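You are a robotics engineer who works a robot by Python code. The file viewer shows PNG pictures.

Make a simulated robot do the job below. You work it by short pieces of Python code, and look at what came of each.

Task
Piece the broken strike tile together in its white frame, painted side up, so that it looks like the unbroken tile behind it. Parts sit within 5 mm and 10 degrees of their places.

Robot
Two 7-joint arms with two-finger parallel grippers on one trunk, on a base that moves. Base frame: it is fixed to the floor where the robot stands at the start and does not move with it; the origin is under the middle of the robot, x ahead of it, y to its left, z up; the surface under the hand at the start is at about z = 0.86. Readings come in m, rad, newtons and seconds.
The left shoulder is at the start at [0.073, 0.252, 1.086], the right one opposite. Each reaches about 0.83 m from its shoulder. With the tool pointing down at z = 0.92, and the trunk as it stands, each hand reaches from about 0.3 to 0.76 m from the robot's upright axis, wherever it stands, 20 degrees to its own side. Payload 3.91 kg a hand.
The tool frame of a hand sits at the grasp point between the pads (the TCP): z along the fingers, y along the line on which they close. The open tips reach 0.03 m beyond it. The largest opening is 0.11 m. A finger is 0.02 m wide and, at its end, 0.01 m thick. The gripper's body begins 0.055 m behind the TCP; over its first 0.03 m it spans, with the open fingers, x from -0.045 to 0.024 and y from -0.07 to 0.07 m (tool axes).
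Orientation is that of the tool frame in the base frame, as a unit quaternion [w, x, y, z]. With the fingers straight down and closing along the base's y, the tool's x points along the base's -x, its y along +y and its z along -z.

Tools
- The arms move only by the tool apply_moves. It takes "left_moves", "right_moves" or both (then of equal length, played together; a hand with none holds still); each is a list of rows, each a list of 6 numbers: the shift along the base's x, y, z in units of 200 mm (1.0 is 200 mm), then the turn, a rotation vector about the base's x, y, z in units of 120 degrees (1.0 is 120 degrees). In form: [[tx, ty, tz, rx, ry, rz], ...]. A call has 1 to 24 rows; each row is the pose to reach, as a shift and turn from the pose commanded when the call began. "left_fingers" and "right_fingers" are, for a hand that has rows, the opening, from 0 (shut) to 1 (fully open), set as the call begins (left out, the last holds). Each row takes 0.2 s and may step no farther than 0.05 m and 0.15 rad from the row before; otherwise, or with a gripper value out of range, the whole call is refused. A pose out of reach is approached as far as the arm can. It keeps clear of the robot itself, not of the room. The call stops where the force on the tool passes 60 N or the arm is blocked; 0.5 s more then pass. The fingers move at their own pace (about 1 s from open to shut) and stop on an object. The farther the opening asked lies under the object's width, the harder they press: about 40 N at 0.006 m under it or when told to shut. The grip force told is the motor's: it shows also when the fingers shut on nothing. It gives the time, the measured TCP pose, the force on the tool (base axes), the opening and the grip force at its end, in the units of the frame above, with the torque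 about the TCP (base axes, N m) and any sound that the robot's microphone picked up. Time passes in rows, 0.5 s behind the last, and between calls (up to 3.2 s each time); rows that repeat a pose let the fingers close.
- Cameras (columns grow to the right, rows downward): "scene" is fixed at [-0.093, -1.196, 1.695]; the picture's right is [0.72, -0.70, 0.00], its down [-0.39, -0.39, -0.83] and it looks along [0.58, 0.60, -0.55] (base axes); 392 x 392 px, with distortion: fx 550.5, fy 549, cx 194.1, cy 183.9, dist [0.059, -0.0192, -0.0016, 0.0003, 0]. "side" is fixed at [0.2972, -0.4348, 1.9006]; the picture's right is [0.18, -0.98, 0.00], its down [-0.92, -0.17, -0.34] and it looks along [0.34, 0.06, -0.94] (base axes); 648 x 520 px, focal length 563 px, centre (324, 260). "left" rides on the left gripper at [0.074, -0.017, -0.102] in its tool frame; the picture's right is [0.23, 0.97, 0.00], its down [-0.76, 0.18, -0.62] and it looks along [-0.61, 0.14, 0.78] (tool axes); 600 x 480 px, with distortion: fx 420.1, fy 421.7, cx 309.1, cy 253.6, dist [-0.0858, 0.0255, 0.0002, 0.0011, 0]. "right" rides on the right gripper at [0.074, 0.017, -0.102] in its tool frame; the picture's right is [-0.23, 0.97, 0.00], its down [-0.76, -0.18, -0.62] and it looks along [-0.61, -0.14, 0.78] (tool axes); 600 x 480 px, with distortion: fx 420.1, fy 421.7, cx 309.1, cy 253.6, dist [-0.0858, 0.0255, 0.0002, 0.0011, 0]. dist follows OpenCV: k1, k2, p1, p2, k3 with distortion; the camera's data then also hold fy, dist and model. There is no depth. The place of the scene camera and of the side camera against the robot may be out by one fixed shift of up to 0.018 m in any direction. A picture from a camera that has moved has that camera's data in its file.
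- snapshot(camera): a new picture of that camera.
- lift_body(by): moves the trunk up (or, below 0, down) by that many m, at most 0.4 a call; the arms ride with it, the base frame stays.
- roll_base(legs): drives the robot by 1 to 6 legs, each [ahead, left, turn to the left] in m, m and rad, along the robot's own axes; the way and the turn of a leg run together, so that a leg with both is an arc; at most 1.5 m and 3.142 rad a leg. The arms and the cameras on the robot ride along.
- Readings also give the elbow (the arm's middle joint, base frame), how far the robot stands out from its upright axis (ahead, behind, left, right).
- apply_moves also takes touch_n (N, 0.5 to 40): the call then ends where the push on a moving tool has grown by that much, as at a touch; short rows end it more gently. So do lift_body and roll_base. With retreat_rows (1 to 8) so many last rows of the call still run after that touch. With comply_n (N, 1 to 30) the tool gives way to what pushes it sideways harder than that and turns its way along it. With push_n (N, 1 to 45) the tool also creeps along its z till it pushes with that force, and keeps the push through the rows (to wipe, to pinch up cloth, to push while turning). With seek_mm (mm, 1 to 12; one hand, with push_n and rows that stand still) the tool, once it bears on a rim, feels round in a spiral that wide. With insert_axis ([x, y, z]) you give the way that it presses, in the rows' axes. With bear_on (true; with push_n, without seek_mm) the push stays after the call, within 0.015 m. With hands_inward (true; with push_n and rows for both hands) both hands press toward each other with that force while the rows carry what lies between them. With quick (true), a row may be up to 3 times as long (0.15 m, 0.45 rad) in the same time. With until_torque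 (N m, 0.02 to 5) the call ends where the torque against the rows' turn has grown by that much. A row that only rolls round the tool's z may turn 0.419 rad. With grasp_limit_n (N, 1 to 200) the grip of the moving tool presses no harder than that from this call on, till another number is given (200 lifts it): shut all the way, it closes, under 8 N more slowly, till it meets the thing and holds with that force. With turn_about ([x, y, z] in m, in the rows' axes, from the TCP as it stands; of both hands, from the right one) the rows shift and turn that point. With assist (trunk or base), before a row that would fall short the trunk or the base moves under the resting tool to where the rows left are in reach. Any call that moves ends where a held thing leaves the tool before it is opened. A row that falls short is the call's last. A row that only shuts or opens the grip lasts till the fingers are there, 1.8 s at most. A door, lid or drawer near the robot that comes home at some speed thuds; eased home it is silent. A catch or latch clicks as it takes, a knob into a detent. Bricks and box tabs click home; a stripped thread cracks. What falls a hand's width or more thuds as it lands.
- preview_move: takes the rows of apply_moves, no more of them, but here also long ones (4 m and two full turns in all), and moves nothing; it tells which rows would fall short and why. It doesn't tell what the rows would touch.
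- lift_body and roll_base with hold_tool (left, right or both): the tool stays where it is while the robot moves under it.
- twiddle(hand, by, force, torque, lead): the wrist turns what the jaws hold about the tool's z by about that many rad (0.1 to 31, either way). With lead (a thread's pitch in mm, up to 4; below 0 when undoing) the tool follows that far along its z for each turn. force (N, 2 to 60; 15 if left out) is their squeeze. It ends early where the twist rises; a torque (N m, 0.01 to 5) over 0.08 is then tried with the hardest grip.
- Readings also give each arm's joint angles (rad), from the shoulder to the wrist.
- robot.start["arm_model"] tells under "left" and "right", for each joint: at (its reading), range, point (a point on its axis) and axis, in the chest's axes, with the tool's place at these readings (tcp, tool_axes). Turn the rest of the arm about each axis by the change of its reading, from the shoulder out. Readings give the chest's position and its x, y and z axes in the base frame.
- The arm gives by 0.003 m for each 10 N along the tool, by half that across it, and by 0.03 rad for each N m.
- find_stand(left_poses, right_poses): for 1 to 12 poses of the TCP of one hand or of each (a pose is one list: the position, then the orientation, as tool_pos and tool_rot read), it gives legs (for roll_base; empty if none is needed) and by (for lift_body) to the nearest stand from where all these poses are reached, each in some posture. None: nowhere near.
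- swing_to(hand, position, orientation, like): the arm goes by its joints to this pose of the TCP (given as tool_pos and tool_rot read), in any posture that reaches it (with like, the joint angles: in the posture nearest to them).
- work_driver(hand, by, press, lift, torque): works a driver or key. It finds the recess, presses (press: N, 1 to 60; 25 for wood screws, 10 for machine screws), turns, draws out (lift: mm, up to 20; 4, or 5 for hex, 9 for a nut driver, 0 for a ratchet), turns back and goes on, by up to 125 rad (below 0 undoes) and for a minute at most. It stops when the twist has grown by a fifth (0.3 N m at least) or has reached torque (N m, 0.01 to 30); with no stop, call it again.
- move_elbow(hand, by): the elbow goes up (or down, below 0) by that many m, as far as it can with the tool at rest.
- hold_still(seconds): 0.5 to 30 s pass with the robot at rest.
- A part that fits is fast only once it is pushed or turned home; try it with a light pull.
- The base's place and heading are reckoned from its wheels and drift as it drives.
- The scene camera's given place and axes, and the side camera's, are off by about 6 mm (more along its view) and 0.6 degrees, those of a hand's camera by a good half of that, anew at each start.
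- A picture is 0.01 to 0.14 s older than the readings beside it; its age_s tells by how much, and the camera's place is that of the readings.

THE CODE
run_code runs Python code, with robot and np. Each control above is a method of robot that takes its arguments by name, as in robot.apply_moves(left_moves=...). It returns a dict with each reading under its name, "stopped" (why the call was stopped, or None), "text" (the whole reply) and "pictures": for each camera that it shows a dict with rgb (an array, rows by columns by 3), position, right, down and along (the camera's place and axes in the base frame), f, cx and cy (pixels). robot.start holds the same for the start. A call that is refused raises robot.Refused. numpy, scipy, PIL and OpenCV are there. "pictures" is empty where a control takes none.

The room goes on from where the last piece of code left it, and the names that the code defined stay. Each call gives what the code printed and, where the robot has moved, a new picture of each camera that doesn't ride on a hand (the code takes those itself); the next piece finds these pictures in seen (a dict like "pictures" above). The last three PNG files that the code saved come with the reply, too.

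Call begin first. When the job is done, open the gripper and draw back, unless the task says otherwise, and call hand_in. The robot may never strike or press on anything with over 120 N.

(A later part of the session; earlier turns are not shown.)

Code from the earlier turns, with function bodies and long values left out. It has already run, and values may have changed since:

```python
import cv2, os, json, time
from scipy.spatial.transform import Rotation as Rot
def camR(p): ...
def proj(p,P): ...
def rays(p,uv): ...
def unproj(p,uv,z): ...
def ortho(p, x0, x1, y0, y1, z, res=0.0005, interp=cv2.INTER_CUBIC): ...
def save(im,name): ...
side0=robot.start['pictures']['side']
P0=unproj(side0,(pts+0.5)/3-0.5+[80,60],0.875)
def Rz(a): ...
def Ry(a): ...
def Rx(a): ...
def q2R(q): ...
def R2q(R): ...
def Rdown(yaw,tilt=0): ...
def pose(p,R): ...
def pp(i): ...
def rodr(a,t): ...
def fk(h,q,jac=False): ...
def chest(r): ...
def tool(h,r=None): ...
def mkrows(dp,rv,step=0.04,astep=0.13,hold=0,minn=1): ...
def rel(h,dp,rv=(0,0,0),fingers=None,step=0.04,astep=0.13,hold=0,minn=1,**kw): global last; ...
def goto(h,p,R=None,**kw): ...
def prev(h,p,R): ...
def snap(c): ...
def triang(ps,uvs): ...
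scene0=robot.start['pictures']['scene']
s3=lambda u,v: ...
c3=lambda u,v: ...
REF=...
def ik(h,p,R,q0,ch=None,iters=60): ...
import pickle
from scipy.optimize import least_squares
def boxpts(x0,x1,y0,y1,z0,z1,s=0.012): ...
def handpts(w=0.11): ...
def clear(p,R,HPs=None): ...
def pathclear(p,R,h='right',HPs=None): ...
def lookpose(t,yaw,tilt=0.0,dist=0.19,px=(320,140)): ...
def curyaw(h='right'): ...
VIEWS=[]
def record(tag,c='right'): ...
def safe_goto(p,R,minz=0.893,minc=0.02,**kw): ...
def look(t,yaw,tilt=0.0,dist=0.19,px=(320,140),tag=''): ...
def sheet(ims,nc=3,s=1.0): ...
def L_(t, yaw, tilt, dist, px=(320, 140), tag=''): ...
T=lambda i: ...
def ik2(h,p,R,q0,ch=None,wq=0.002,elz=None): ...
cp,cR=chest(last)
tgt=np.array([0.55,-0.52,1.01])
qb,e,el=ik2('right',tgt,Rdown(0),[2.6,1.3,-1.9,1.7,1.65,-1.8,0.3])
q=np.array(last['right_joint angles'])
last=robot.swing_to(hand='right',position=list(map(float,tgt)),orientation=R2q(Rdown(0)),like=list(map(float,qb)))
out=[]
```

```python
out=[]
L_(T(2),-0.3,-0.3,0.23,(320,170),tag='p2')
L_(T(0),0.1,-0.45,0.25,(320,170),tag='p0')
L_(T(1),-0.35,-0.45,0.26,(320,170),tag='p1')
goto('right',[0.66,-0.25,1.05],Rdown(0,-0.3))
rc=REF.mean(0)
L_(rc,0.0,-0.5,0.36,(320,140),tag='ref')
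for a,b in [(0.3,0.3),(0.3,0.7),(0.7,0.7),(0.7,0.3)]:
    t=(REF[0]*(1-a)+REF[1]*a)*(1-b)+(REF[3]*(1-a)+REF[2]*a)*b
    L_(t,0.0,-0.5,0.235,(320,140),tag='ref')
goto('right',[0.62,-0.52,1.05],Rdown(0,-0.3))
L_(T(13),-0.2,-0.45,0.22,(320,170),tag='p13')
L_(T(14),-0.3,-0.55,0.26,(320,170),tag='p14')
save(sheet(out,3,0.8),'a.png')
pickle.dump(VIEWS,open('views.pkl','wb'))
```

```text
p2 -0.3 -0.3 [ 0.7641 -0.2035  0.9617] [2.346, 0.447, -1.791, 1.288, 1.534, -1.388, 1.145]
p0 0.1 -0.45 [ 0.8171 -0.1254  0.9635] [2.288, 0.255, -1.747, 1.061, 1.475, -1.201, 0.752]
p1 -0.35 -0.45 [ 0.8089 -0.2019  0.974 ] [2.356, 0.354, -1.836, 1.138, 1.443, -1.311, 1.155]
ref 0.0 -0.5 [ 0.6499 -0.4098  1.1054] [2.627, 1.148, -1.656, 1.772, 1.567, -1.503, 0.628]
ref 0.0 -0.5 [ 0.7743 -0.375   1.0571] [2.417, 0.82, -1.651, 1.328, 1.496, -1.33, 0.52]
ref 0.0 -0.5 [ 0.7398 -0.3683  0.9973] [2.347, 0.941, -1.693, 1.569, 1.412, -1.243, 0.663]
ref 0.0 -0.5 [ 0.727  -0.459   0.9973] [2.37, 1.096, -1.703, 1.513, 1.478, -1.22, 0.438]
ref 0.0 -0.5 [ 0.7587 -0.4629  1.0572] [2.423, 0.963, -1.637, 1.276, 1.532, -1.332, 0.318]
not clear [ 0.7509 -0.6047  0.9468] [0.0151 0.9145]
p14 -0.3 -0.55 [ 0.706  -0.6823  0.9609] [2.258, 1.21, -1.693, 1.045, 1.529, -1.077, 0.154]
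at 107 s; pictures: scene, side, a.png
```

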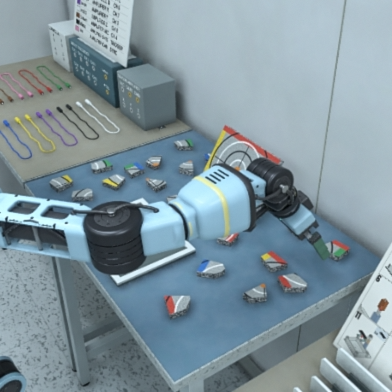

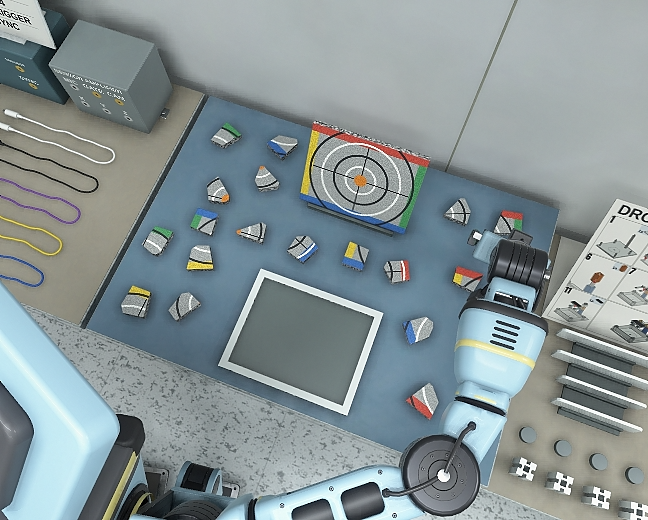

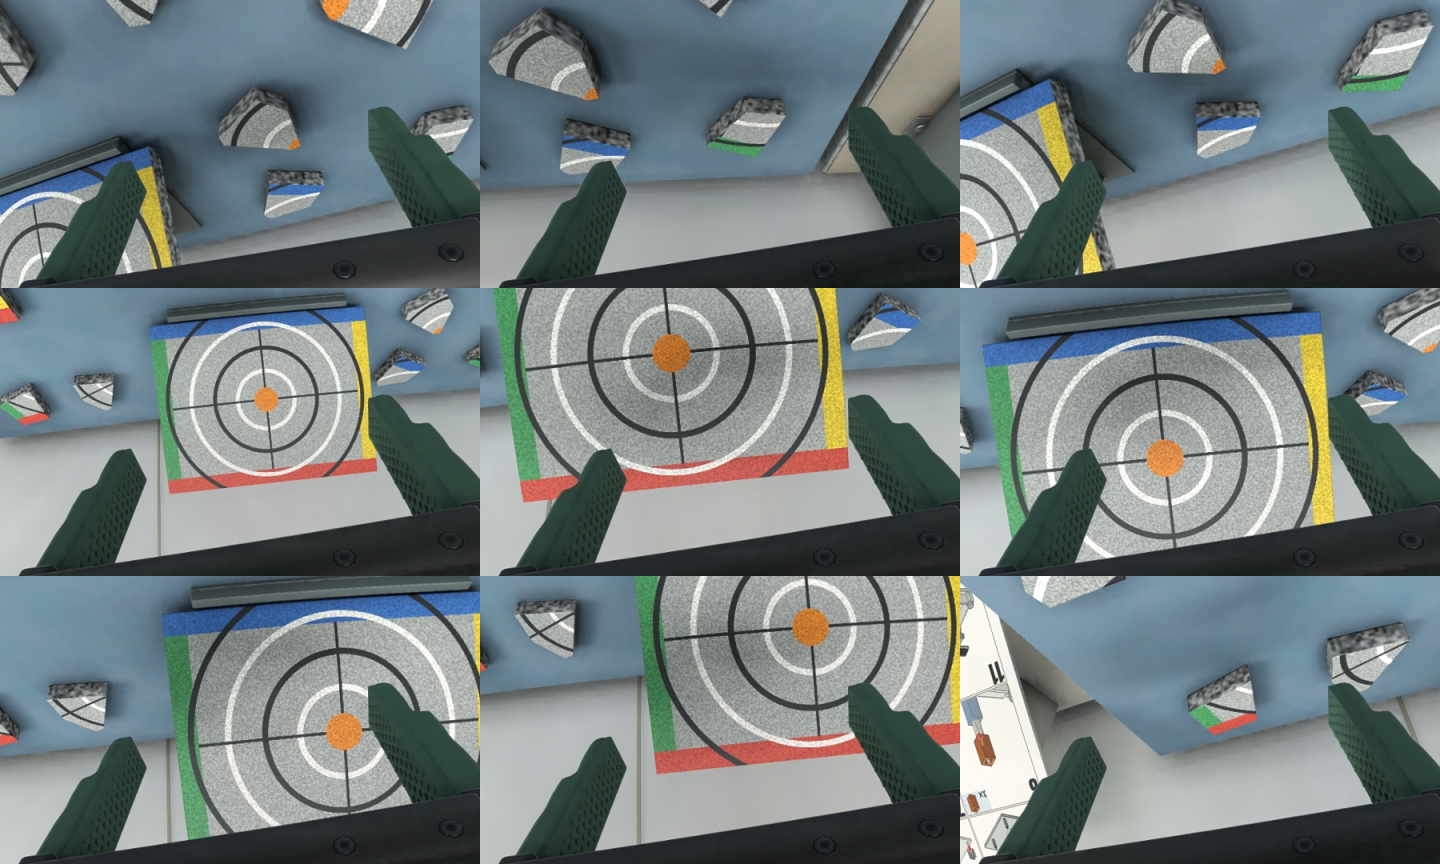

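```python
goto('right',[0.56,-0.55,1.02],Rdown(0))
GM=np.full((480,600),255,np.uint8)
for poly in [[(138,200),(165,195),(189,238),(157,345),(35,360),(93,253),(114,241)],[(455,133),(486,127),(520,162),(546,164),(600,222),(600,285),(508,292),(455,187)],[(0,385),(18,345),(70,340),(150,338),(600,260),(600,480),(0,480)]]:
    cv2.fillPoly(GM,[np.array(poly)],0)
def patch(v,c,z,half=0.04,res=0.00025,ang=0.0,gm=None):
    # patch: right=-y, up=+x (turned by ang); returns rgb, valid mask
    n=int(round(2*half/res)); g=(np.arange(n)-(n-1)/2)*res
    U,V=np.meshgrid(g,-g)   # U right, V up
    ex=np.array([np.sin(ang),-np.cos(ang)]); ey=np.array([np.cos(ang),np.sin(ang)])
    XY=np.array(c[:2])+U[...,None]*ex+V[...,None]*ey
    uv=proj(v,np.concatenate([XY,np.full((n,n,1),z)],-1)).astype(np.float32)
    im=cv2.remap(v['rgb'],uv[...,0],uv[...,1],cv2.INTER_CUBIC)
    m=cv2.remap(GM if gm is None else gm,uv[...,0],uv[...,1],cv2.INTER_NEAREST)
    return im,m
def px2w(px,c,z,half=0.04,res=0.00025,ang=0.0):
    n=int(round(2*half/res)); px=np.asarray(px,float).reshape(-1,2)
    U=(px[:,0]-(n-1)/2)*res; V=-(px[:,1]-(n-1)/2)*res
    ex=np.array([np.sin(ang),-np.cos(ang)]); ey=np.array([np.cos(ang),np.sin(ang)])
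    return np.c_[np.array(c[:2])+U[:,None]*ex+V[:,None]*ey,np.full(len(px),z)]
refv={}
for k,v in enumerate(VIEWS):
    if v['tag'][0]=='p': refv[int(v['tag'][1:])]=k
refv[13]=refv[14]
ims=[]
for i in range(20):
    im,m=patch(VIEWS[refv[i]],P0[i],0.872); im=im.copy(); cv2.putText(im,str(i),(5,20),0,0.7,(255,255,0),2); ims.append(im)
save(sheet(ims,5),'a.png')
```

```text
at 108 s; pictures: scene, side, a.png
```

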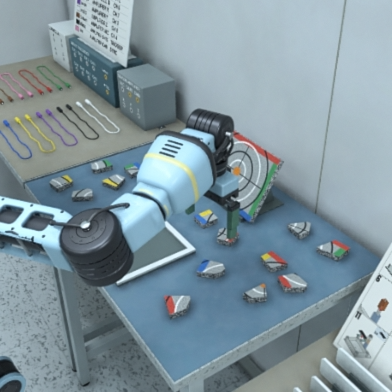

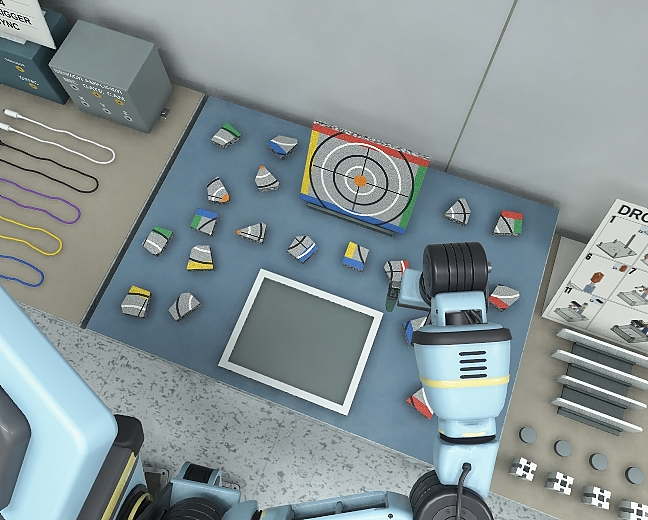

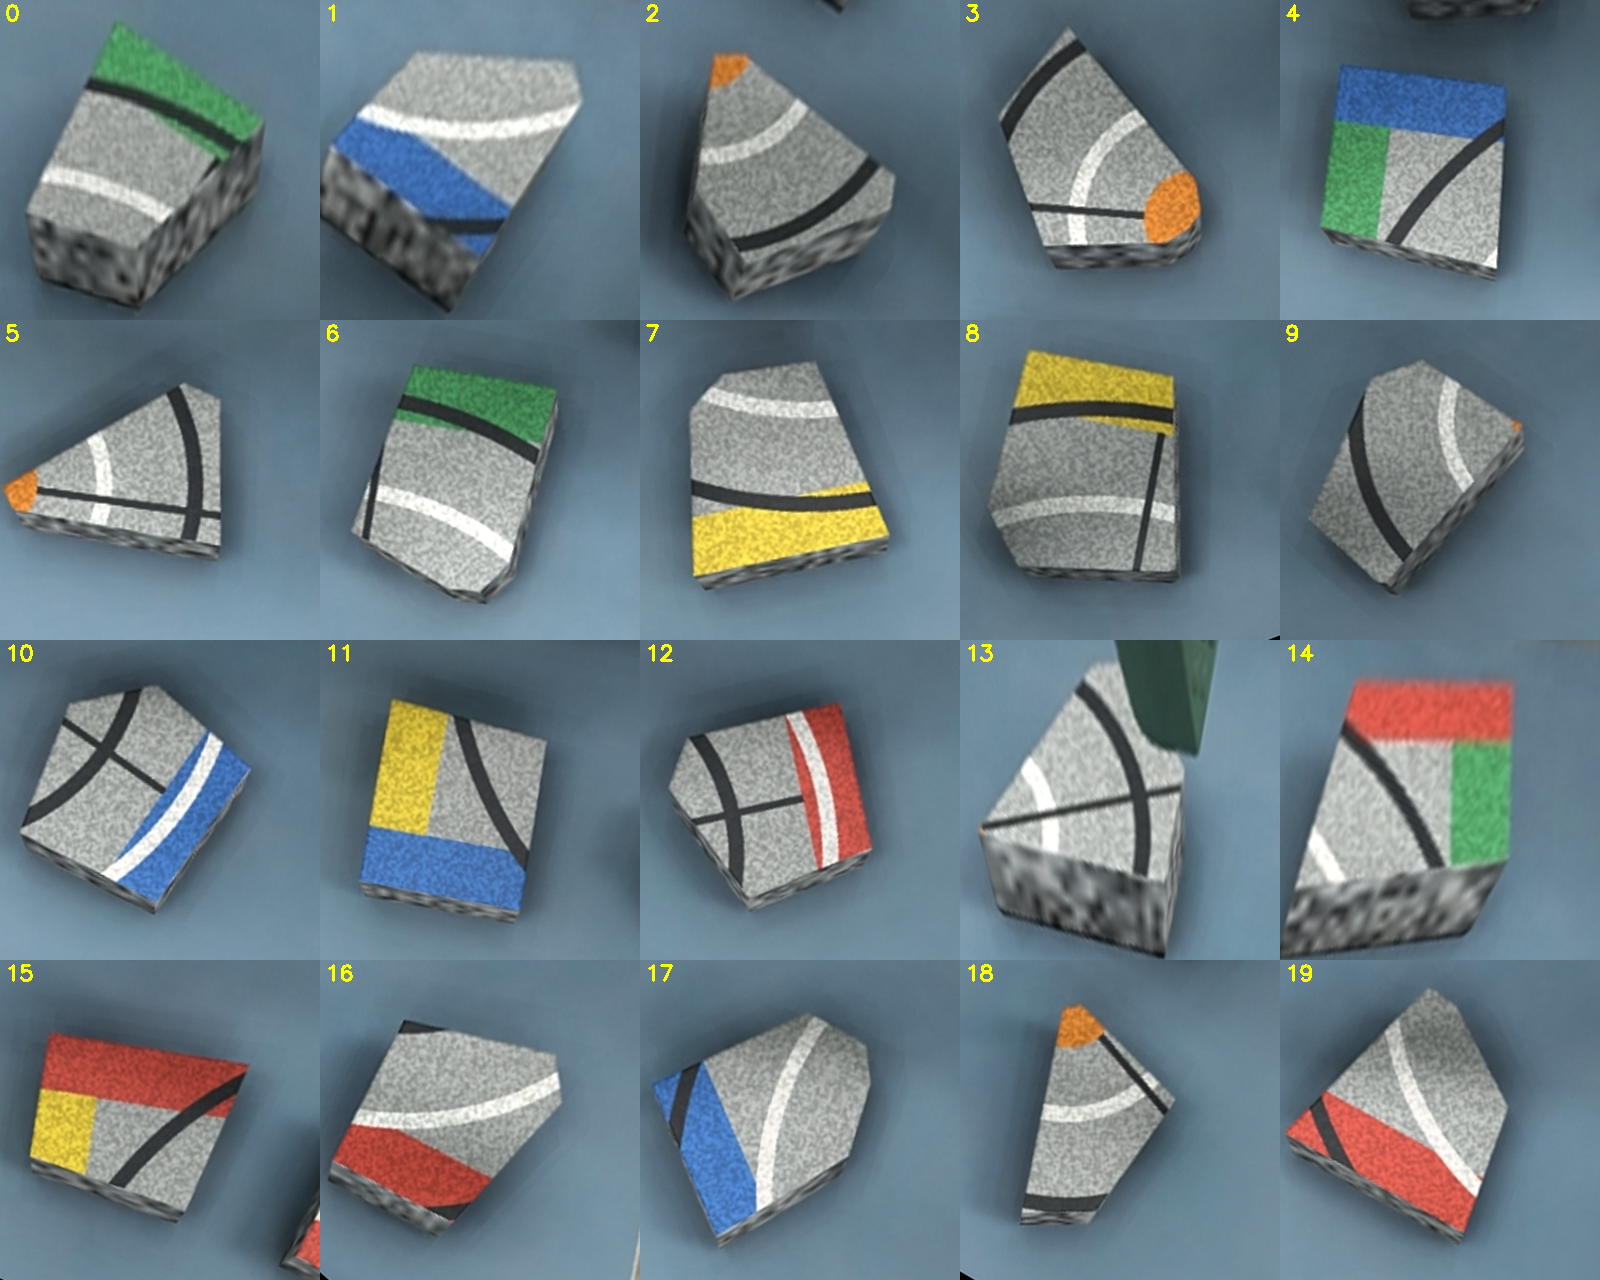

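```python
raw={0:[(118,22),(265,122),(138,250),(60,240),(28,212)],1:[(415,52),(572,62),(581,103),(480,257),(328,148)],2:[(715,55),(747,55),(895,177),(740,253),(697,195)],
3:[(1069,28),(1198,178),(1200,213),(1168,243),(1044,246),(1000,120)],4:[(1340,66),(1507,88),(1497,268),(1321,227)],5:[(4,488),(183,382),(220,400),(220,547),(14,510)],
6:[(413,365),(558,390),(510,570),(483,592),(452,588),(353,530)],7:[(722,375),(815,362),(888,534),(693,577),(691,407)],8:[(1029,350),(1173,377),(1175,572),(1018,567),(990,510)],
9:[(1370,380),(1422,360),(1523,424),(1385,580),(1310,517)],10:[(68,702),(155,684),(249,768),(153,905),(21,828)],11:[(393,700),(547,740),(519,910),(359,880)],
12:[(690,737),(838,703),(872,847),(745,897),(669,785)],13:[(980,828),(1090,665),(1125,660),(1185,770),(1165,880)],14:[(1357,683),(1513,683),(1507,860),(1295,887)],
15:[(49,1034),(249,1066),(180,1208),(30,1158)],16:[(403,1020),(555,1054),(562,1102),(445,1222),(332,1162)],17:[(653,1083),(810,1013),(866,1045),(871,1085),(848,1155),(718,1238)],
18:[(1066,1008),(1082,1004),(1173,1100),(1105,1207),(1022,1212)],19:[(1288,1130),(1427,988),(1450,1003),(1507,1105),(1463,1233)]}
raw={i:np.array(v,float)-[320*(i%5),320*(i//5)] for i,v in raw.items()}
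def gray(im): return cv2.cvtColor(im,cv2.COLOR_RGB2GRAY).astype(np.float32)
def polymask(pts,shape,er=0):
    m=np.zeros(shape,np.uint8); cv2.fillPoly(m,[np.round(np.array(pts)*16).astype(np.int32)],255,shift=4)
    if er>0: m=cv2.erode(m,cv2.getStructuringElement(cv2.MORPH_ELLIPSE,(2*er+1,2*er+1)))
    return m
OBSV=[]; PTS=[]
for i in range(20):
    vr=VIEWS[refv[i]]; t,tm=patch(vr,P0[i],0.872); pm=polymask(raw[i],(320,320),5)&tm
    cen=raw[i].mean(0); kp=cen+(raw[i]-cen)*0.65
    W=px2w(kp,P0[i],0.872); ids=list(range(len(PTS),len(PTS)+len(kp))); PTS+=list(W)
    for j,uv in zip(ids,proj(vr,W)): OBSV.append((refv[i],j,uv,i))
    res=[]
    for k,v in enumerate(VIEWS):
        if k==refv[i]: continue
        uv=proj(v,px2w(raw[i],P0[i],0.872))
        if (uv<5).any() or (uv[:,0]>594).any() or (uv[:,1]>400).any(): continue
        if (GM[uv[:,1].astype(int),uv[:,0].astype(int)]==0).any(): continue
        im,m=patch(v,P0[i],0.872,half=0.055)
        cc=cv2.matchTemplate(im.astype(np.float32),t.astype(np.float32),cv2.TM_CCOEFF_NORMED,mask=pm)
        cc[~np.isfinite(cc)]=0
        _,mx,_,loc=cv2.minMaxLoc(cc)
        # ECC: the other view is the template, the masked reference the input
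        Wm=np.array([[1,0,-loc[0]],[0,1,-loc[1]]],np.float32)
        try: c,Wm=cv2.findTransformECC(gray(im),gray(t),Wm,cv2.MOTION_AFFINE,(3,100,1e-6),pm,3)
        except Exception as e: continue
        A=cv2.invertAffineTransform(Wm); q=kp@A[:,:2].T+A[:,2]
        res.append((k,round(c,2)))
        if c<0.85 or np.abs(A[:,:2]-np.eye(2)).max()>0.12: continue
        for j,uv in zip(ids,proj(v,px2w(q,P0[i],0.872,half=0.055))): OBSV.append((k,j,uv,i))
    print(i,res)
PTS=np.array(PTS); print(len(OBSV))
```

```text
0 [(34, 0.99)]
1 [(32, 0.99), (35, 0.99), (36, 0.99)]
2 [(33, 0.98), (34, 0.95), (35, 0.96)]
3 [(30, 0.79)]
4 []
5 [(30, 0.99)]
6 []
7 []
8 []
9 [(28, 0.88)]
10 [(22, 0.97), (26, 0.99)]
11 [(3, 0.98), (4, 0.99), (5, 0.99), (6, 0.99), (7, 0.98), (8, 0.98), (9, 1.0), (10, 0.99), (11, 0.99), (12, 0.98)]
12 [(1, 0.98), (3, 0.96), (4, 0.98), (8, 0.98), (9, 0.98), (10, 0.96), (11, 0.97), (12, 0.97), (13, 0.97), (14, 0.91)]
13 [(14, 0.97), (35, 0.98), (38, 0.99), (39, 0.99)]
14 []
15 [(13, 0.97)]
16 [(17, 0.98)]
17 [(3, 0.91)]
18 [(24, 0.92)]
19 [(20, 0.8), (24, 0.76)]
284
at 108 s; pictures: none, as the robot has not moved
```

```python
def corr(v,he,dv=None):
    # he: shift (camera axes) and turn (camera axes) of the mount; dv: per-view error (base axes)
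    R=camR(v); p=v['position']+R@he[:3]; R=R@Rot.from_rotvec(he[3:6]).as_matrix()
    if dv is not None:
        D=Rot.from_rotvec(dv[3:6]).as_matrix(); c=v['tp']
        p=c+D@(p-c)+dv[:3]; R=D@R
    w=dict(v); w['position']=p; w['right'],w['down'],w['along']=R[:,0],R[:,1],R[:,2]
    return w
from scipy.sparse import lil_matrix
def run_ba(OBSV,PTS,sp=0.0005,sr=0.002,spx=0.3):
    cnt=np.bincount([o[1] for o in OBSV],minlength=len(PTS)); O=[o for o in OBSV if cnt[o[1]]>1]
    vs=sorted(set(o[0] for o in O)); ps=sorted(set(o[1] for o in O)); pi={j:n for n,j in enumerate(ps)}
    byv={k:([pi[o[1]] for o in O if o[0]==k],np.array([o[2] for o in O if o[0]==k])) for k in vs}
    nv=len(vs)
    def f(x):
        he=x[:6]; z=x[6]; dv=x[7:7+6*nv].reshape(-1,6); P=np.c_[x[7+6*nv:].reshape(-1,2),np.full(len(ps),z)]
        r=[((proj(corr(VIEWS[k],he,dv[n]),P[byv[k][0]])-byv[k][1])/spx).ravel() for n,k in enumerate(vs)]
        return np.concatenate(r+[(dv[:,:3]/sp).ravel(),(dv[:,3:]/sr).ravel(),he[:3]/0.005,he[3:]/0.01])
    x0=np.r_[np.zeros(6),0.872,np.zeros(6*nv),PTS[ps,:2].ravel()]
    s=least_squares(f,x0,x_scale=0.001,loss='soft_l1',max_nfev=30)
    cov=np.linalg.inv(s.jac.T@s.jac)
    print('he',s.x[:6],'z',s.x[6],'sd',np.sqrt(np.diag(cov))[:7],'rms px',np.sqrt(np.mean(s.fun[:2*len(O)]**2))*spx)
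    return s.x[:6],s.x[6],dict(zip(vs,s.x[7:7+6*nv].reshape(-1,6)))
t0=time.time(); HE,ZT,DV=run_ba(OBSV,PTS); print(time.time()-t0)
for k,d in DV.items(): print(k,VIEWS[k]['tag'],d*1000)
```

```text
he [ 0.0001  0.0004 -0.0076  0.0008 -0.0027 -0.0004] z 0.8751122098320961 sd [0.0003 0.0007 0.0007 0.0013 0.0014 0.0013 0.0009] rms px 0.07757289672561207
23.333003997802734
0 p12 [ 0.3109 -0.4885  0.7256 -0.1808 -0.6353 -0.1085]
1 p11 [ 2.162   0.078  -0.1098 -0.012  -0.494   0.9006]
2 p10 [-0.373  -0.681  -0.0407 -0.5084  0.1979  0.0917]
3 c [ 0.0136  0.8573 -0.3468  1.7547  0.2016 -0.5543]
4 c [-0.1284  0.4557  0.0026  0.1723  0.2966  1.4875]
5 c [ 0.2439 -0.4532 -0.5864 -0.6256 -0.2769  0.2411]
6 c [-0.2267 -0.173   0.4302  0.0997  0.4874  0.4465]
7 c [ 0.2777 -0.1114  0.0097 -0.1674 -0.1597 -0.4093]
8 c [ 0.0281  0.5919  0.4943  2.3546 -0.0855 -0.5633]
9 c [-0.2926 -0.8736  0.2472 -0.7943  0.5046 -1.009 ]
10 c [-1.0505 -0.0732 -0.3453  0.1446  0.7803 -0.426 ]
11 c [ 0.2643 -0.8224  0.045  -0.1584 -0.3497 -0.3361]
12 c [-0.2563  0.4254  0.1303 -0.0378  0.4135 -0.1357]
13 c [-0.2306  0.1416 -0.1499  0.0704  0.573   0.2247]
14 c [ 0.0214  0.4697 -0.1565 -0.1655 -0.2976  1.6859]
15 p15 [-0.0057  0.2467  0.1114  0.2288 -0.055   0.0433]
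16 p16 [ 0.5717 -0.2268  0.0878 -0.1401 -0.3602 -0.1451]
17 p18 [-0.0767  0.4723 -0.2553  0.4263  0.4424 -0.0789]
18 p17 [ 0.7667  0.0676  1.2615 -0.2711 -1.0224  1.1714]
22 f0 [ 0.3643  0.8861  0.1678  0.418  -0.3923  0.7921]
24 f [-0.3761 -0.1423  0.0649 -0.8347  1.0981 -2.2936]
25 p9 [ 0.1008  0.049   0.2117  0.1654 -0.0662 -0.5496]
26 p5 [-0.3898 -0.5815 -0.6501 -0.2645  0.2668  0.5158]
28 p8 [-0.1008 -0.049  -0.1862  0.2215  0.3133  0.3859]
30 p4 [ 0.3992  0.4811  0.0515  0.2934 -0.3777 -0.0657]
32 p2 [ 0.8775  0.1002  0.146   0.4469 -0.3921 -0.6997]
33 p0 [-0.1625  0.7213 -0.1165  0.2002  0.2191  1.1326]
34 p1 [ 0.007  -0.7931 -0.0102 -0.3526  0.0722 -0.9961]
35 ref [-0.0634 -0.5249  0.4041 -1.3516 -2.1425 -1.1416]
36 ref [-0.5247 -0.1129 -0.551  -1.3387  3.4024  0.6199]
38 ref [-0.0725 -0.0206 -0.0427  0.1457  0.2056 -0.038 ]
39 ref [-0.2516  0.5432 -0.3835  3.311   0.9351  0.0033]
40 p14 [-0.0162 -0.6185 -0.0493 -0.6305  0.1428 -0.6922]
at 108 s; pictures: none, as the robot has not moved
```

```python
CV=[corr(v,HE,DV.get(k)) for k,v in enumerate(VIEWS)]
cl={35:{2:(150,326-288),3:(366,307-288),0:(377,470-288),1:(169,493-288)},
    36:{0:(848-480,468-288),1:(523-480,502-288)},37:{2:(983-960,345-288),3:(1321-960,311-288)},38:{2:(162,615-576)},39:{1:(656-480,774-576)}}
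C4=np.array([triang([CV[k] for k in cl if j in cl[k]],[(np.array(cl[k][j])+.5)/0.8-.5 for k in cl if j in cl[k]]) for j in range(4)])
print(C4,[np.linalg.norm(C4[i]-C4[(i+1)%4]) for i in range(4)])
def planeimg(v,c,Rm,hw=0.12,hh=0.095,res=0.00025,gm=None):
    nx=int(round(2*hw/res)); ny=int(round(2*hh/res))
    U,V=np.meshgrid((np.arange(nx)-(nx-1)/2)*res,-(np.arange(ny)-(ny-1)/2)*res)
    uv=proj(v,c+U[...,None]*Rm[:,0]+V[...,None]*Rm[:,1]).astype(np.float32)
    return cv2.remap(v['rgb'],uv[...,0],uv[...,1],cv2.INTER_CUBIC),cv2.remap(GM if gm is None else gm,uv[...,0],uv[...,1],cv2.INTER_NEAREST)
ex=(C4[1]+C4[2]-C4[0]-C4[3]); ey=(C4[0]+C4[1]-C4[2]-C4[3]); ex/=np.linalg.norm(ex); ey-=ex*(ex@ey); ey/=np.linalg.norm(ey)
RR=np.stack([ex,ey,np.cross(ex,ey)],1); RC=C4.mean(0); print(RR,RC)
save(sheet([planeimg(CV[k],RC,RR)[0] for k in range(35,40)],2,0.7),'a.png')
```

```text
[[ 0.8674 -0.3054  1.0195]
 [ 0.829  -0.5219  1.0185]
 [ 0.7459 -0.5047  0.8707]
 [ 0.821  -0.2735  0.8338]] [np.float64(0.21986533315749776), np.float64(0.17048282933362258), np.float64(0.24590894180886474), np.float64(0.19407890507459816)]
[[-0.245   0.3892 -0.888 ]
 [-0.9664 -0.0247  0.2558]
 [ 0.0776  0.9208  0.3821]] [ 0.8158 -0.4014  0.9356]
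at 108 s; pictures: a.png
```

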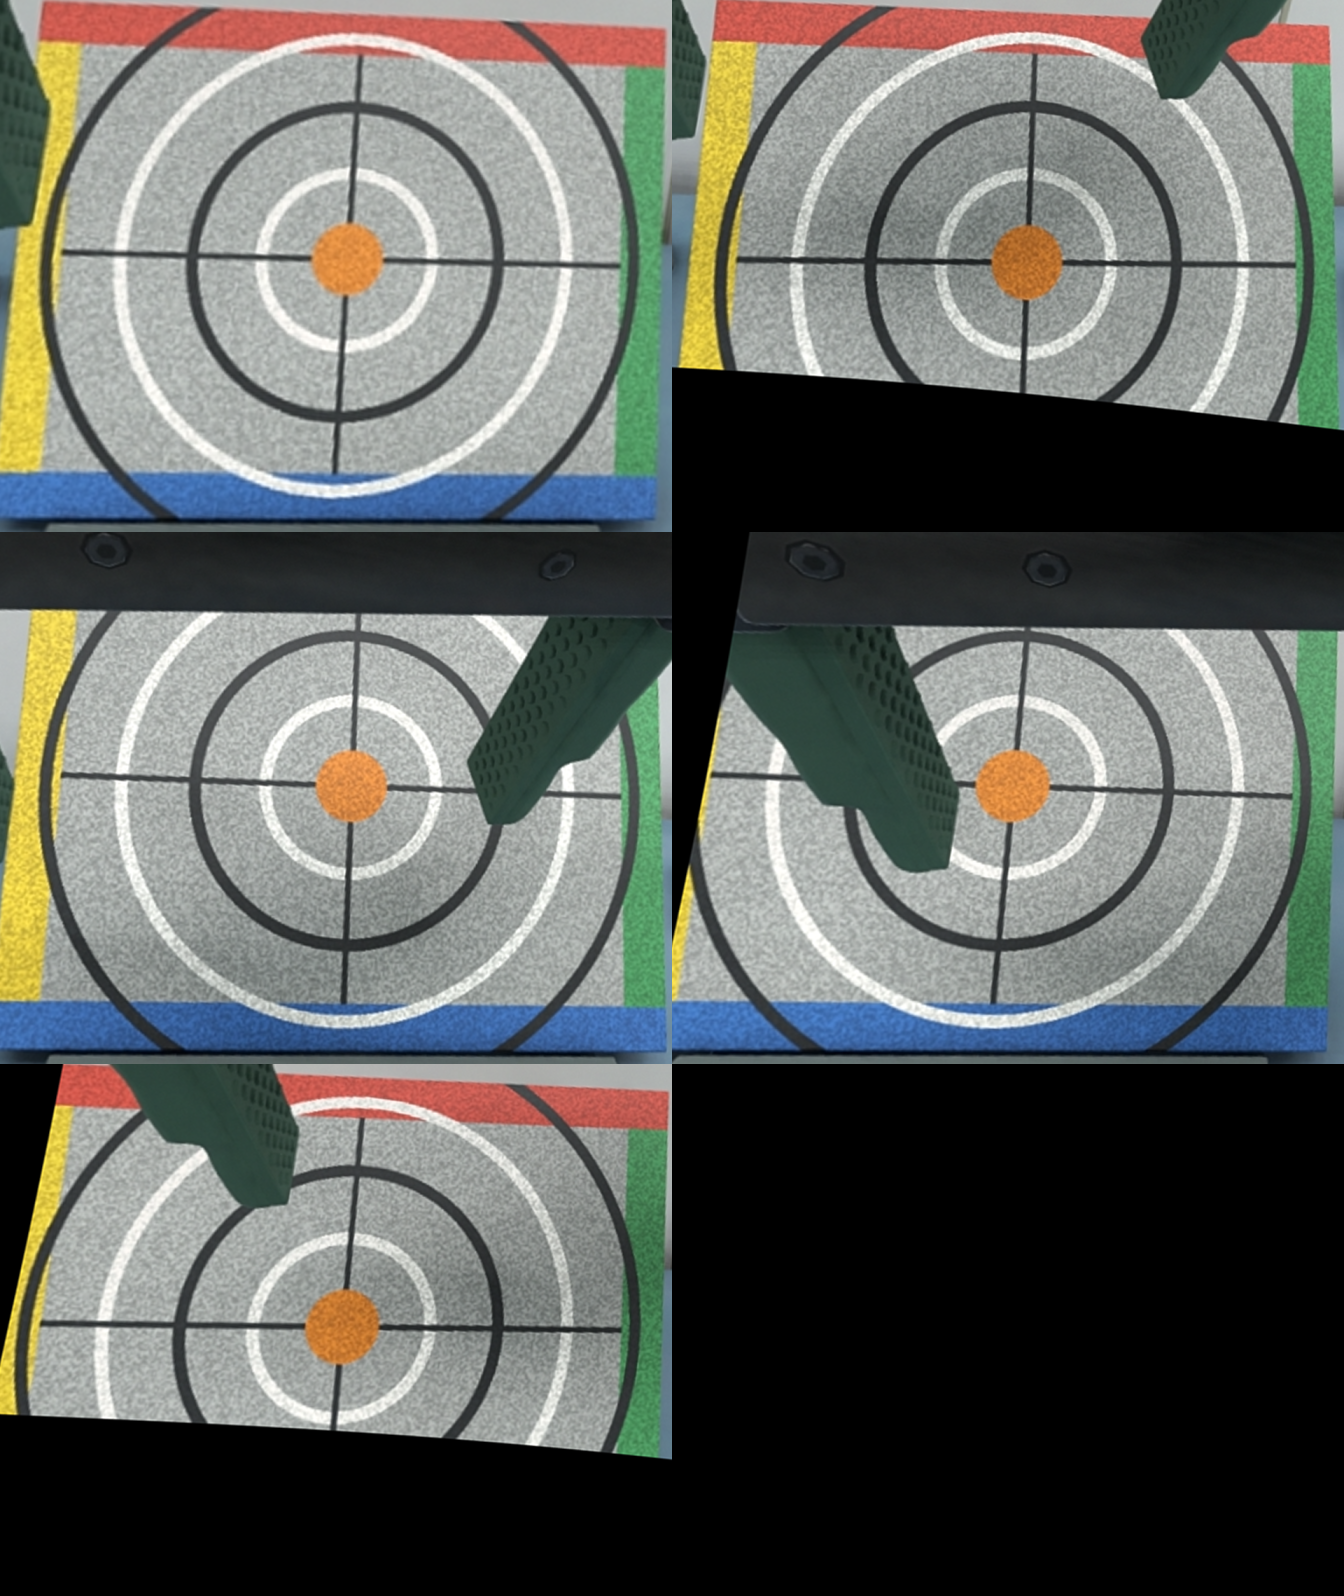

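```python
K0=np.array([[420.1,0,309.1],[0,421.7,253.6],[0,0,1]]); D0=np.array([-0.0858,0.0255,0.0002,0.0011,0])
TW,TH=0.22,0.17
TC=np.array([[-TW/2,TH/2,0],[TW/2,TH/2,0],[TW/2,-TH/2,0],[-TW/2,-TH/2,0]])
def pnp_view(v,obj,uv):
    # a copy of the view with its camera given in the object's frame
    ok,rv,tv=cv2.solvePnP(np.asarray(obj,float),np.asarray(uv,float),K0,D0,flags=cv2.SOLVEPNP_IPPE)
    rv,tv=cv2.solvePnPRefineLM(np.asarray(obj,float),np.asarray(uv,float),K0,D0,rv,tv)
    R=cv2.Rodrigues(rv)[0].T; w=dict(v); w['position']=-R@tv.ravel(); w['right'],w['down'],w['along']=R[:,0],R[:,1],R[:,2]
    return w,np.abs(proj(w,obj)-uv).max()
def edgefit(img,a,b,half=8,n=60,t0=0.06,t1=0.94):
    # strongest colour edge near the segment a-b (px); returns points
    a=np.array(a,float);b=np.array(b,float); d=(b-a)/np.linalg.norm(b-a); nr=np.array([d[1],-d[0]])
    ts=np.linspace(t0,t1,n); ss=np.arange(-half,half+.01,0.5)
    P=a+ts[:,None,None]*(b-a)+ss[None,:,None]*nr
    S=cv2.remap(img.astype(np.float32),P[...,0].astype(np.float32),P[...,1].astype(np.float32),cv2.INTER_LINEAR)
    if S.ndim==2: S=S[...,None]
    S=cv2.GaussianBlur(S,(0,0),1.5).reshape(S.shape)
    G=np.linalg.norm(np.gradient(S,axis=1),axis=2); j=np.clip(G[:,1:-1].argmax(1)+1,1,len(ss)-2); ii=np.arange(n)
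    den=G[ii,j-1]-2*G[ii,j]+G[ii,j+1]; off=np.where(den<0,0.5*(G[ii,j-1]-G[ii,j+1])/np.minimum(den,-1e-9),0)
    return a+ts[:,None]*(b-a)+(ss[j]+np.clip(off,-1,1)*0.5)[:,None]*nr
def fitline(P):
    l=cv2.fitLine(P.astype(np.float32),cv2.DIST_WELSCH,1.0,0.001,0.001).ravel(); return l[2:].astype(float),l[:2].astype(float)
def inter(l1,l2):
    t=np.linalg.solve(np.stack([l1[1],-l2[1]],1),l2[0]-l1[0]); return l1[0]+t[0]*l1[1]
RES=0.00025; NX,NY=960,760
def t2px(P): P=np.asarray(P,float); return np.stack([P[...,0]/RES+(NX-1)/2,-P[...,1]/RES+(NY-1)/2],-1)
def px2t(p): p=np.asarray(p,float); return np.stack([(p[...,0]-(NX-1)/2)*RES,-(p[...,1]-(NY-1)/2)*RES,0*p[...,0]],-1)
uv=(np.array([cl[35][j] for j in range(4)])+.5)/0.8-.5
w35,e=pnp_view(VIEWS[35],TC,uv)
for it in range(2):
    im,m=planeimg(w35,np.zeros(3),np.eye(3)); c=t2px(TC)
    ls=[fitline(edgefit(im,c[i],c[(i+1)%4])) for i in range(4)]
    c2=np.array([inter(ls[i-1],ls[i]) for i in range(4)])
    w35,e=pnp_view(VIEWS[35],TC,proj(w35,px2t(c2))); print(e,c2-c)
def hp(im,s=8):
    g=gray(im)+8; return np.log(g)-np.log(cv2.GaussianBlur(g,(0,0),s))
base,bm=planeimg(w35,np.zeros(3),np.eye(3))
# tile pose in the base frame
RR=camR(CV[35])@camR(w35).T; RC=CV[35]['position']-RR@w35['position']; print(RR,RC,TC@RR.T+RC)
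inside=polymask(t2px(TC),(NY,NX),4)
acc=np.zeros((NY,NX,3));ws=np.zeros((NY,NX)); RW={}
for k in range(36,40):
    w=dict(CV[k]); R=RR.T@camR(CV[k]); w['position']=RR.T@(CV[k]['position']-RC); w['right'],w['down'],w['along']=R[:,0],R[:,1],R[:,2]
    for it,gs in enumerate([21,5]):
        im,m=planeimg(w,np.zeros(3),np.eye(3))
        c,H=cv2.findTransformECC(hp(base,20),hp(im,20),np.eye(3,dtype=np.float32),cv2.MOTION_HOMOGRAPHY,(3,100,1e-7),cv2.erode(m,np.ones((21,21),np.uint8))&inside,gs)
        g=np.array([[x,y] for x in range(100,900,60) for y in range(80,700,60) if m[y,x]],float)
        g2=cv2.perspectiveTransform(g[None],H)[0]
        w,e=pnp_view(w,px2t(g),proj(w,px2t(g2)))
    print(k,c,e,(camR(CV[k])@camR(w).T)[:,2],CV[k]['position']-camR(CV[k])@camR(w).T@w['position']); RW[k]=w
    im,m=planeimg(w,np.zeros(3),np.eye(3))
    wt=np.minimum(cv2.distanceTransform(m,cv2.DIST_L2,3),30)
    acc+=im*wt[...,None]; ws+=wt
acc+=base*0.01; ws+=0.01
REFIM=(acc/ws[...,None]).astype(np.uint8); save(cv2.resize(REFIM,None,fx=1.5,fy=1.5),'a.png')
```

```text
0.23152509897894902 [[ 1.8142  2.6569]
 [ 2.8791 -3.2906]
 [ 6.7465  6.5015]
 [ 6.0063  0.9264]]
0.6510901393457971 [[ 0.0384 -0.9205]
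 [-0.7396  0.1163]
 [ 0.4551 -1.4587]
 [ 0.6092  7.7457]]
[[-0.195   0.4936 -0.8476]
 [-0.9808 -0.0928  0.1717]
 [ 0.0061  0.8648  0.5022]] [ 0.8056 -0.4045  0.9454] [[ 0.869  -0.3045  1.0183]
 [ 0.8261 -0.5203  1.0196]
 [ 0.7422 -0.5045  0.8726]
 [ 0.7851 -0.2888  0.8713]]
36 0.9622820997330138 0.10804665030042315 [-0.8489  0.1653  0.5021] [ 0.8067 -0.4051  0.9456]
37 0.9730463199495675 0.19617024967402585 [-0.8477  0.1647  0.5042] [ 0.8058 -0.4036  0.9454]
38 0.980857413616465 0.16736226897435813 [-0.8493  0.1676  0.5007] [ 0.8056 -0.4049  0.9453]
39 0.9727511337574521 0.15369740119294306 [-0.85    0.1655  0.5001] [ 0.8065 -0.4055  0.9455]
at 108 s; pictures: a.png
```

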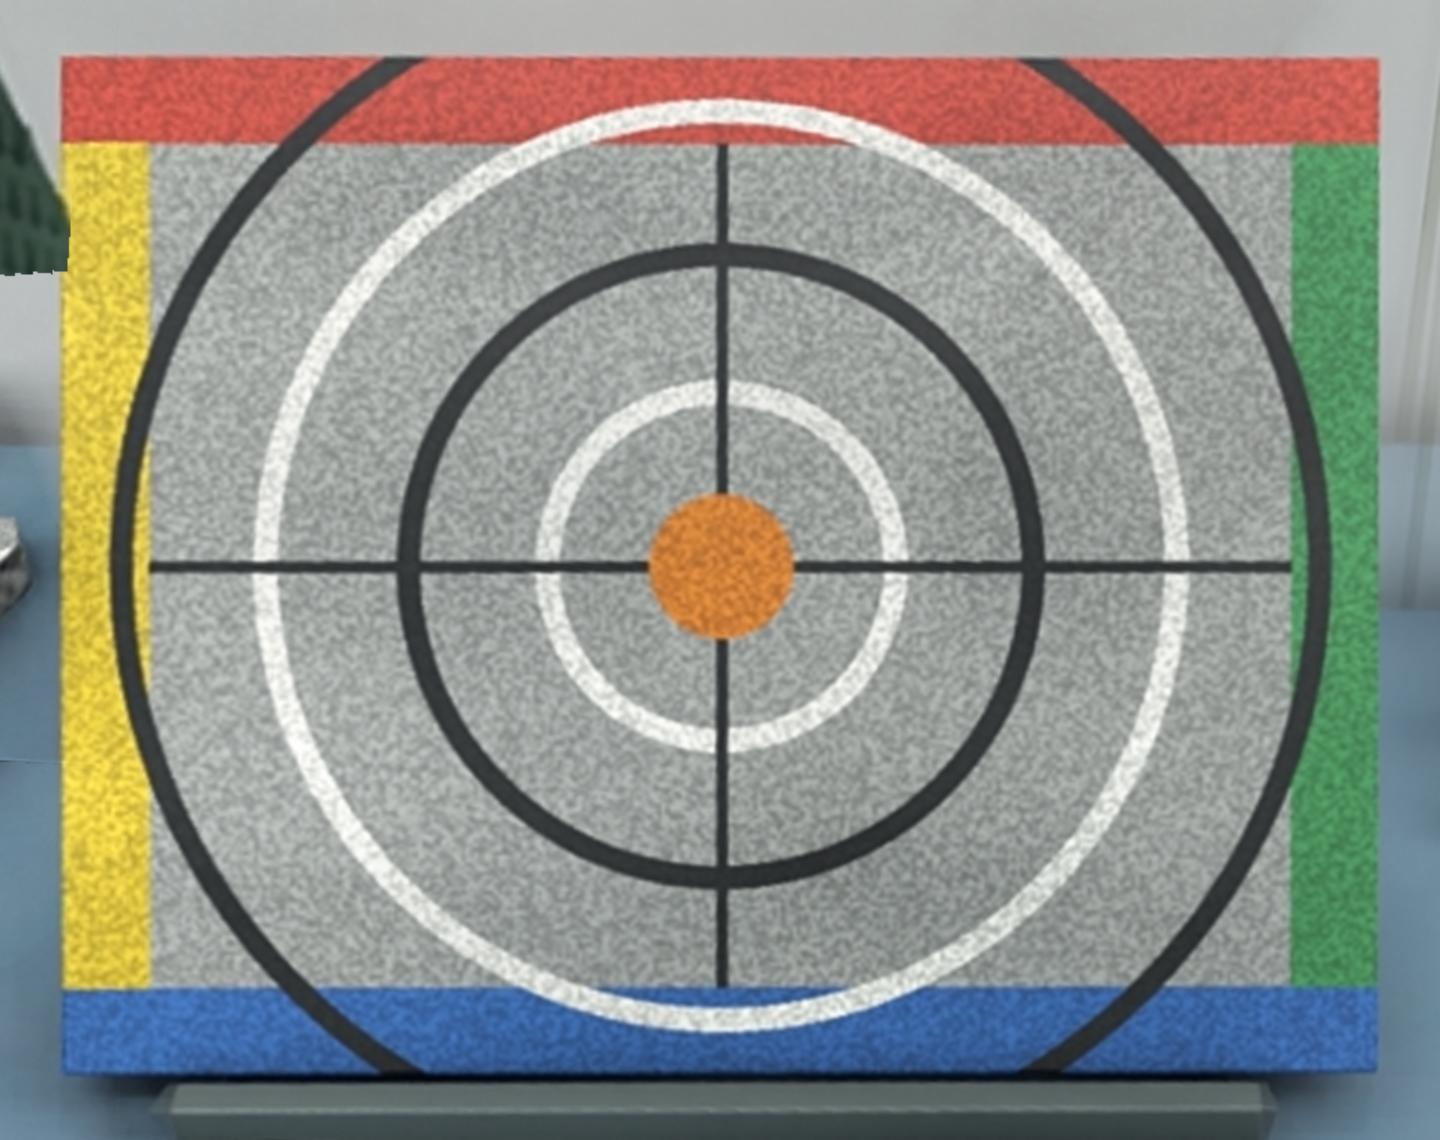

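```python
# true up: circles concentric, bands symmetric
def radial_edges(im,r0,cen,half=0.0012):
    an=np.linspace(0,2*np.pi,360,endpoint=False); ss=np.arange(-half,half,0.0001)+r0
    P=t2px(np.stack([cen[0]+np.cos(an)[:,None]*ss,cen[1]+np.sin(an)[:,None]*ss],-1)).astype(np.float32)
    S=cv2.remap(cv2.GaussianBlur(im.astype(np.float32),(0,0),1.2),P[...,0],P[...,1],cv2.INTER_LINEAR)
    G=np.linalg.norm(np.gradient(S,axis=1),axis=2); w=np.maximum(G-0.7*G.max(1,keepdims=True),0); r=(w*ss).sum(1)/w.sum(1)
    Q=np.c_[cen[0]+np.cos(an)*r,cen[1]+np.sin(an)*r]
    return Q[(np.abs(Q[:,1])<0.083)&(np.abs(Q).min(1)>0.003)]
rad=[0.012,0.027,0.031,0.050,0.054,0.074,0.078,0.098,0.102]
CE=[radial_edges(REFIM,r,(0.0004,0.0004)) for r in rad]
c=t2px(TC); E=[px2t(edgefit(REFIM,c[i],c[(i+1)%4],6))[:,:2] for i in range(4)]
c=t2px(TC*[95.5/110,70.5/85,0]); E2=[px2t(edgefit(REFIM,c[i],c[(i+1)%4],6))[:,:2] for i in range(4)]
def Hm(x): return np.eye(3)+np.array([[x[0],x[1],x[2]],[x[3],x[4],x[5]],[x[6],x[7],0]])
def ap(H,P): Q=np.c_[P,np.ones(len(P))]@H.T; return Q[:,:2]/Q[:,2:]
def f(x):
    H=Hm(x); r=[np.linalg.norm(ap(H,P),axis=1)-x[8+k] for k,P in enumerate(CE)]
    for Es,(a,b) in ((E,(0.11,x[17])),(E2,(x[18],x[19]))):
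        r+=[ap(H,Es[0])[:,1]-b,ap(H,Es[1])[:,0]-a,ap(H,Es[2])[:,1]+b,ap(H,Es[3])[:,0]+a]
    return np.concatenate(r)*1000
s=least_squares(f,np.r_[np.zeros(8),rad,0.085,0.0955,0.0705],loss='cauchy',f_scale=0.1,x_scale='jac'); print(s.x*1000,np.median(np.abs(s.fun)))
Hi=np.linalg.inv(Hm(s.x)); g=np.stack(np.meshgrid(np.arange(NX),np.arange(NY)),-1).reshape(-1,2)
mp=t2px(ap(Hi,px2t(g)[:,:2])).reshape(NY,NX,2).astype(np.float32)
REFI=cv2.remap(REFIM,mp[...,0],mp[...,1],cv2.INTER_CUBIC)
np.save('refi.npy',REFI)
def feat(im):
    f=im.astype(np.float32)+10; return np.log(f)
# coarse search
CEN={};POLY0={}
for i in range(20):
    vr=VIEWS[refv[i]]; W=px2w(raw[i],P0[i],0.872); POLY0[i]=unproj(CV[refv[i]],proj(vr,W),ZT); CEN[i]=POLY0[i].mean(0)
def w2px(W,c,half=0.04,res=0.00025,ang=0.0):
    n=int(round(2*half/res)); d=np.asarray(W)[:,:2]-np.array(c[:2])
    ex=np.array([np.sin(ang),-np.cos(ang)]); ey=np.array([np.cos(ang),np.sin(ang)])
    return np.c_[d@ex/res+(n-1)/2,-d@ey/res+(n-1)/2]
bestv=dict(refv); bestv[2]=34; bestv[13]=39
pad=40
small=cv2.copyMakeBorder(cv2.resize(REFI,None,fx=.25,fy=.25,interpolation=cv2.INTER_AREA),pad,pad,pad,pad,cv2.BORDER_CONSTANT,value=(90,120,150)).astype(np.float32)
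CO={}
for i in range(20):
    rs=[]
    for a in np.deg2rad(np.arange(0,360,2.)):
        im,m=patch(CV[bestv[i]],CEN[i],ZT,res=0.0005,ang=a); im=cv2.resize(im,None,fx=.5,fy=.5,interpolation=cv2.INTER_AREA)
        pm=polymask(w2px(POLY0[i],CEN[i],res=0.001,ang=a),(80,80),1)
        cc=cv2.matchTemplate(small,im.astype(np.float32),cv2.TM_CCOEFF_NORMED,mask=pm); cc[~np.isfinite(cc)]=0; cc[cc>1.001]=0
        _,mx,_,loc=cv2.minMaxLoc(cc); rs.append((mx,a,(loc[0]+39.5-pad-119.5)*0.001,-(loc[1]+39.5-pad-94.5)*0.001))
    rs=np.array(rs); b=rs[rs[:,0].argmax()]; far=rs[np.hypot(rs[:,2]-b[2],rs[:,3]-b[3])>0.02]; b2=far[far[:,0].argmax()]
    CO[i]=rs; print(i,b,b2)
```

```text
code26:7: RuntimeWarning: invalid value encountered in divide
  G=np.linalg.norm(np.gradient(S,axis=1),axis=2); w=np.maximum(G-0.7*G.max(1,keepdims=True),0); r=(w*ss).sum(1)/w.sum(1)
[  0.      -0.      -0.      -0.      -0.      -0.       0.       0.      12.      27.      31.      50.      54.      74.      78.      98.     102.
  85.3243  95.5     70.5   ] 0.4036427229641912
0 [0.9366 0.9774 0.08   0.019 ] [ 0.8811  1.501   0.078  -0.023 ]
1 [ 0.9568  5.6549  0.046  -0.058 ] [ 0.7555  5.8992  0.028  -0.068 ]
2 [ 0.9468  3.002  -0.017   0.025 ] [ 0.9465  6.0737  0.019  -0.023 ]
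3 [0.9227 1.501  0.011  0.021 ] [ 0.8964  4.6426 -0.01   -0.02  ]
4 [ 0.9514  3.0369  0.087  -0.062 ] [ 0.5808  5.3058 -0.105  -0.022 ]
5 [ 0.9676  3.002  -0.034  -0.009 ] [0.9326 6.1436 0.034  0.01  ]
6 [ 0.9447  1.3963  0.076  -0.023 ] [0.8214 0.9076 0.077  0.02  ]
7 [ 0.9451  1.7802 -0.082   0.029 ] [ 0.7705  2.0246 -0.073   0.048 ]
8 [ 0.8698  4.5379 -0.081  -0.018 ] [ 0.7712  5.0265 -0.08    0.022 ]
9 [ 0.9192  5.4803 -0.022  -0.034 ] [ 0.9153  0.8727 -0.032   0.026 ]
10 [ 0.9258  0.9425 -0.002  -0.06  ] [ 0.8189  1.2915 -0.023  -0.056 ]
11 [ 0.9545  6.1087 -0.089  -0.062 ] [ 0.6308  3.0369 -0.115   0.087 ]
12 [ 0.9261  4.9218 -0.003   0.061 ] [0.8193 5.3058 0.02   0.058 ]
13 [0.9565 0.2094 0.047  0.01  ] [ 0.9388  4.8869 -0.01    0.047 ]
14 [0.9611 0.     0.087  0.062 ] [ 0.5604  1.1519  0.089  -0.057 ]
15 [ 0.9484  6.1087 -0.087   0.067 ] [ 0.4952  2.8274 -0.118   0.032 ]
16 [ 0.9475  2.6529 -0.046   0.06  ] [ 0.6941  6.1087  0.025  -0.07  ]
17 [ 0.8068  5.1313 -0.048  -0.052 ] [ 0.6912  3.351   0.062  -0.036 ]
18 [ 0.93    2.3038 -0.024   0.014 ] [ 0.9071  0.733  -0.013  -0.024 ]
19 [0.8395 2.618  0.043  0.059 ] [ 0.6505  5.4454 -0.108   0.095 ]
at 108 s; pictures: none, as the robot has not moved
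```

```python
def f2(y): return f(y/1000)
s=least_squares(f2,1000*np.r_[np.zeros(8),rad,0.085,0.0955,0.0705],loss='soft_l1',f_scale=0.1,diff_step=None); print(s.x,np.median(np.abs(s.fun)))
Hi=np.linalg.inv(Hm(s.x/1000))
mp=t2px(ap(Hi,px2t(g)[:,:2])).reshape(NY,NX,2).astype(np.float32)
REFI=cv2.remap(REFIM,mp[...,0],mp[...,1],cv2.INTER_CUBIC)
XY=px2t(g)[:,:2].reshape(NY,NX,2); rr=np.linalg.norm(XY,axis=2); ax_,ay_=np.abs(XY[...,0]),np.abs(XY[...,1])
flat=(ax_<0.1085)&(ay_<0.0835)&(ax_>0.0025)&(ay_>0.0025)&(np.abs(ax_-0.0955)>0.0015)&(np.abs(ay_-0.0705)>0.0015)&(np.abs(rr-0.012)>0.0015)
for r0 in (0.029,0.052,0.076,0.1): flat&=np.abs(rr-r0)>0.0035
def spk(im):
    g=np.log(gray(im)+8); return cv2.GaussianBlur(g,(0,0),1.0)-cv2.GaussianBlur(g,(0,0),3.0)
REFS=spk(REFI); REFH=hp(REFI,12)
def refcrop(img,cx,cy,n=320,interp=cv2.INTER_LINEAR):
    c=t2px([cx,cy]); M=np.array([[1,0,c[0]-(n-1)/2],[0,1,c[1]-(n-1)/2]])
    return cv2.warpAffine(img,M,(n,n),flags=interp|cv2.WARP_INVERSE_MAP)
def spscore(i,a,cx,cy):
    best=(-1,)
    big=refcrop(REFS*flat,cx,cy,360).astype(np.float32)
    for da in np.deg2rad(np.arange(-5,5.1,0.7)):
        im,m=patch(CV[bestv[i]],CEN[i],ZT,ang=a+da)
        pm=polymask(w2px(POLY0[i],CEN[i],ang=a+da),(320,320),8)
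        t=np.clip(spk(im),-.08,.08)*(pm>0)
        cc=cv2.matchTemplate(big,t.astype(np.float32),cv2.TM_CCORR); nn=cv2.matchTemplate(big**2,(pm>0).astype(np.float32),cv2.TM_CCORR)
        cc=cc/np.sqrt(np.maximum(nn,1e-6)*(t**2).sum())
        _,mx,_,loc=cv2.minMaxLoc(cc)
        if mx>best[0]: best=(mx,a+da,cx+(loc[0]-20)*RES,cy-(loc[1]-20)*RES)
    return np.array(best)
SOL={}
for i in range(20):
    rs=CO[i].copy(); cands=[]
    while len(rs) and len(cands)<5:
        b=rs[rs[:,0].argmax()]; cands.append(b); rs=rs[np.abs((rs[:,1]-b[1]+np.pi)%(2*np.pi)-np.pi)>0.15]
    sc=np.array([spscore(i,*b[1:]) for b in cands]); SOL[i]=sc[sc[:,0].argmax()]; print(i,SOL[i],sc[:,0].round(2))
```

```text
[  3.2129  -0.7439  -0.2391   0.2549   5.9303  -0.587  -15.5522  12.9215  12.0758  27.134   31.142   50.2351  54.1931  74.1419  78.1821  98.1831 102.1355
  85.3801  95.4504  70.6909] 0.058818235068501534
0 [0.4048 0.9756 0.0798 0.0187] [0.4  0.06 0.06 0.06 0.06]
1 [ 0.4597  5.6409  0.0455 -0.0593] [0.46 0.09 0.06 0.07 0.07]
2 [ 0.6429  6.072   0.019  -0.0235] [0.12 0.64 0.09 0.07 0.08]
3 [0.5745 1.4992 0.0105 0.0205] [0.57 0.07 0.07 0.07 0.08]
4 [ 0.6487  3.0107  0.0878 -0.0628] [0.65 0.09 0.07 0.07 0.08]
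5 [ 0.4524  3.0002 -0.0343 -0.0095] [0.45 0.08 0.08 0.09 0.07]
6 [ 0.6375  1.4067  0.0762 -0.0232] [0.64 0.08 0.06 0.07 0.07]
7 [ 0.5899  1.7785 -0.0828  0.0285] [0.59 0.08 0.07 0.07 0.07]
8 [ 0.5604  4.5239 -0.081  -0.0193] [0.56 0.06 0.06 0.07 0.06]
9 [ 0.6521  0.8954 -0.032   0.026 ] [0.08 0.65 0.07 0.09 0.09]
10 [ 0.4697  0.9529 -0.002  -0.0615] [0.47 0.06 0.07 0.08 0.07]
11 [ 0.6238  6.0947 -0.0895 -0.0625] [0.62 0.09 0.09 0.06 0.09]
12 [ 0.4514  4.9323 -0.003   0.0612] [0.45 0.07 0.08 0.07 0.07]
13 [0.3097 0.1955 0.0467 0.01  ] [0.31 0.06 0.07 0.07 0.07]
14 [ 0.3729 -0.0262  0.087   0.0612] [0.37 0.06 0.05 0.06 0.05]
15 [ 0.5789  6.1313 -0.087   0.067 ] [0.58 0.1  0.08 0.07 0.06]
16 [ 0.6594  2.6634 -0.046   0.0595] [0.66 0.09 0.08 0.08 0.07]
17 [ 0.6773  5.1173 -0.0485 -0.0535] [0.68 0.07 0.09 0.08 0.07]
18 [ 0.5796  0.7069 -0.0138 -0.0243] [0.1  0.58 0.1  0.09 0.09]
19 [0.6785 2.6285 0.043  0.0585] [0.68 0.08 0.06 0.08 0.08]
at 108 s; pictures: none, as the robot has not moved
```

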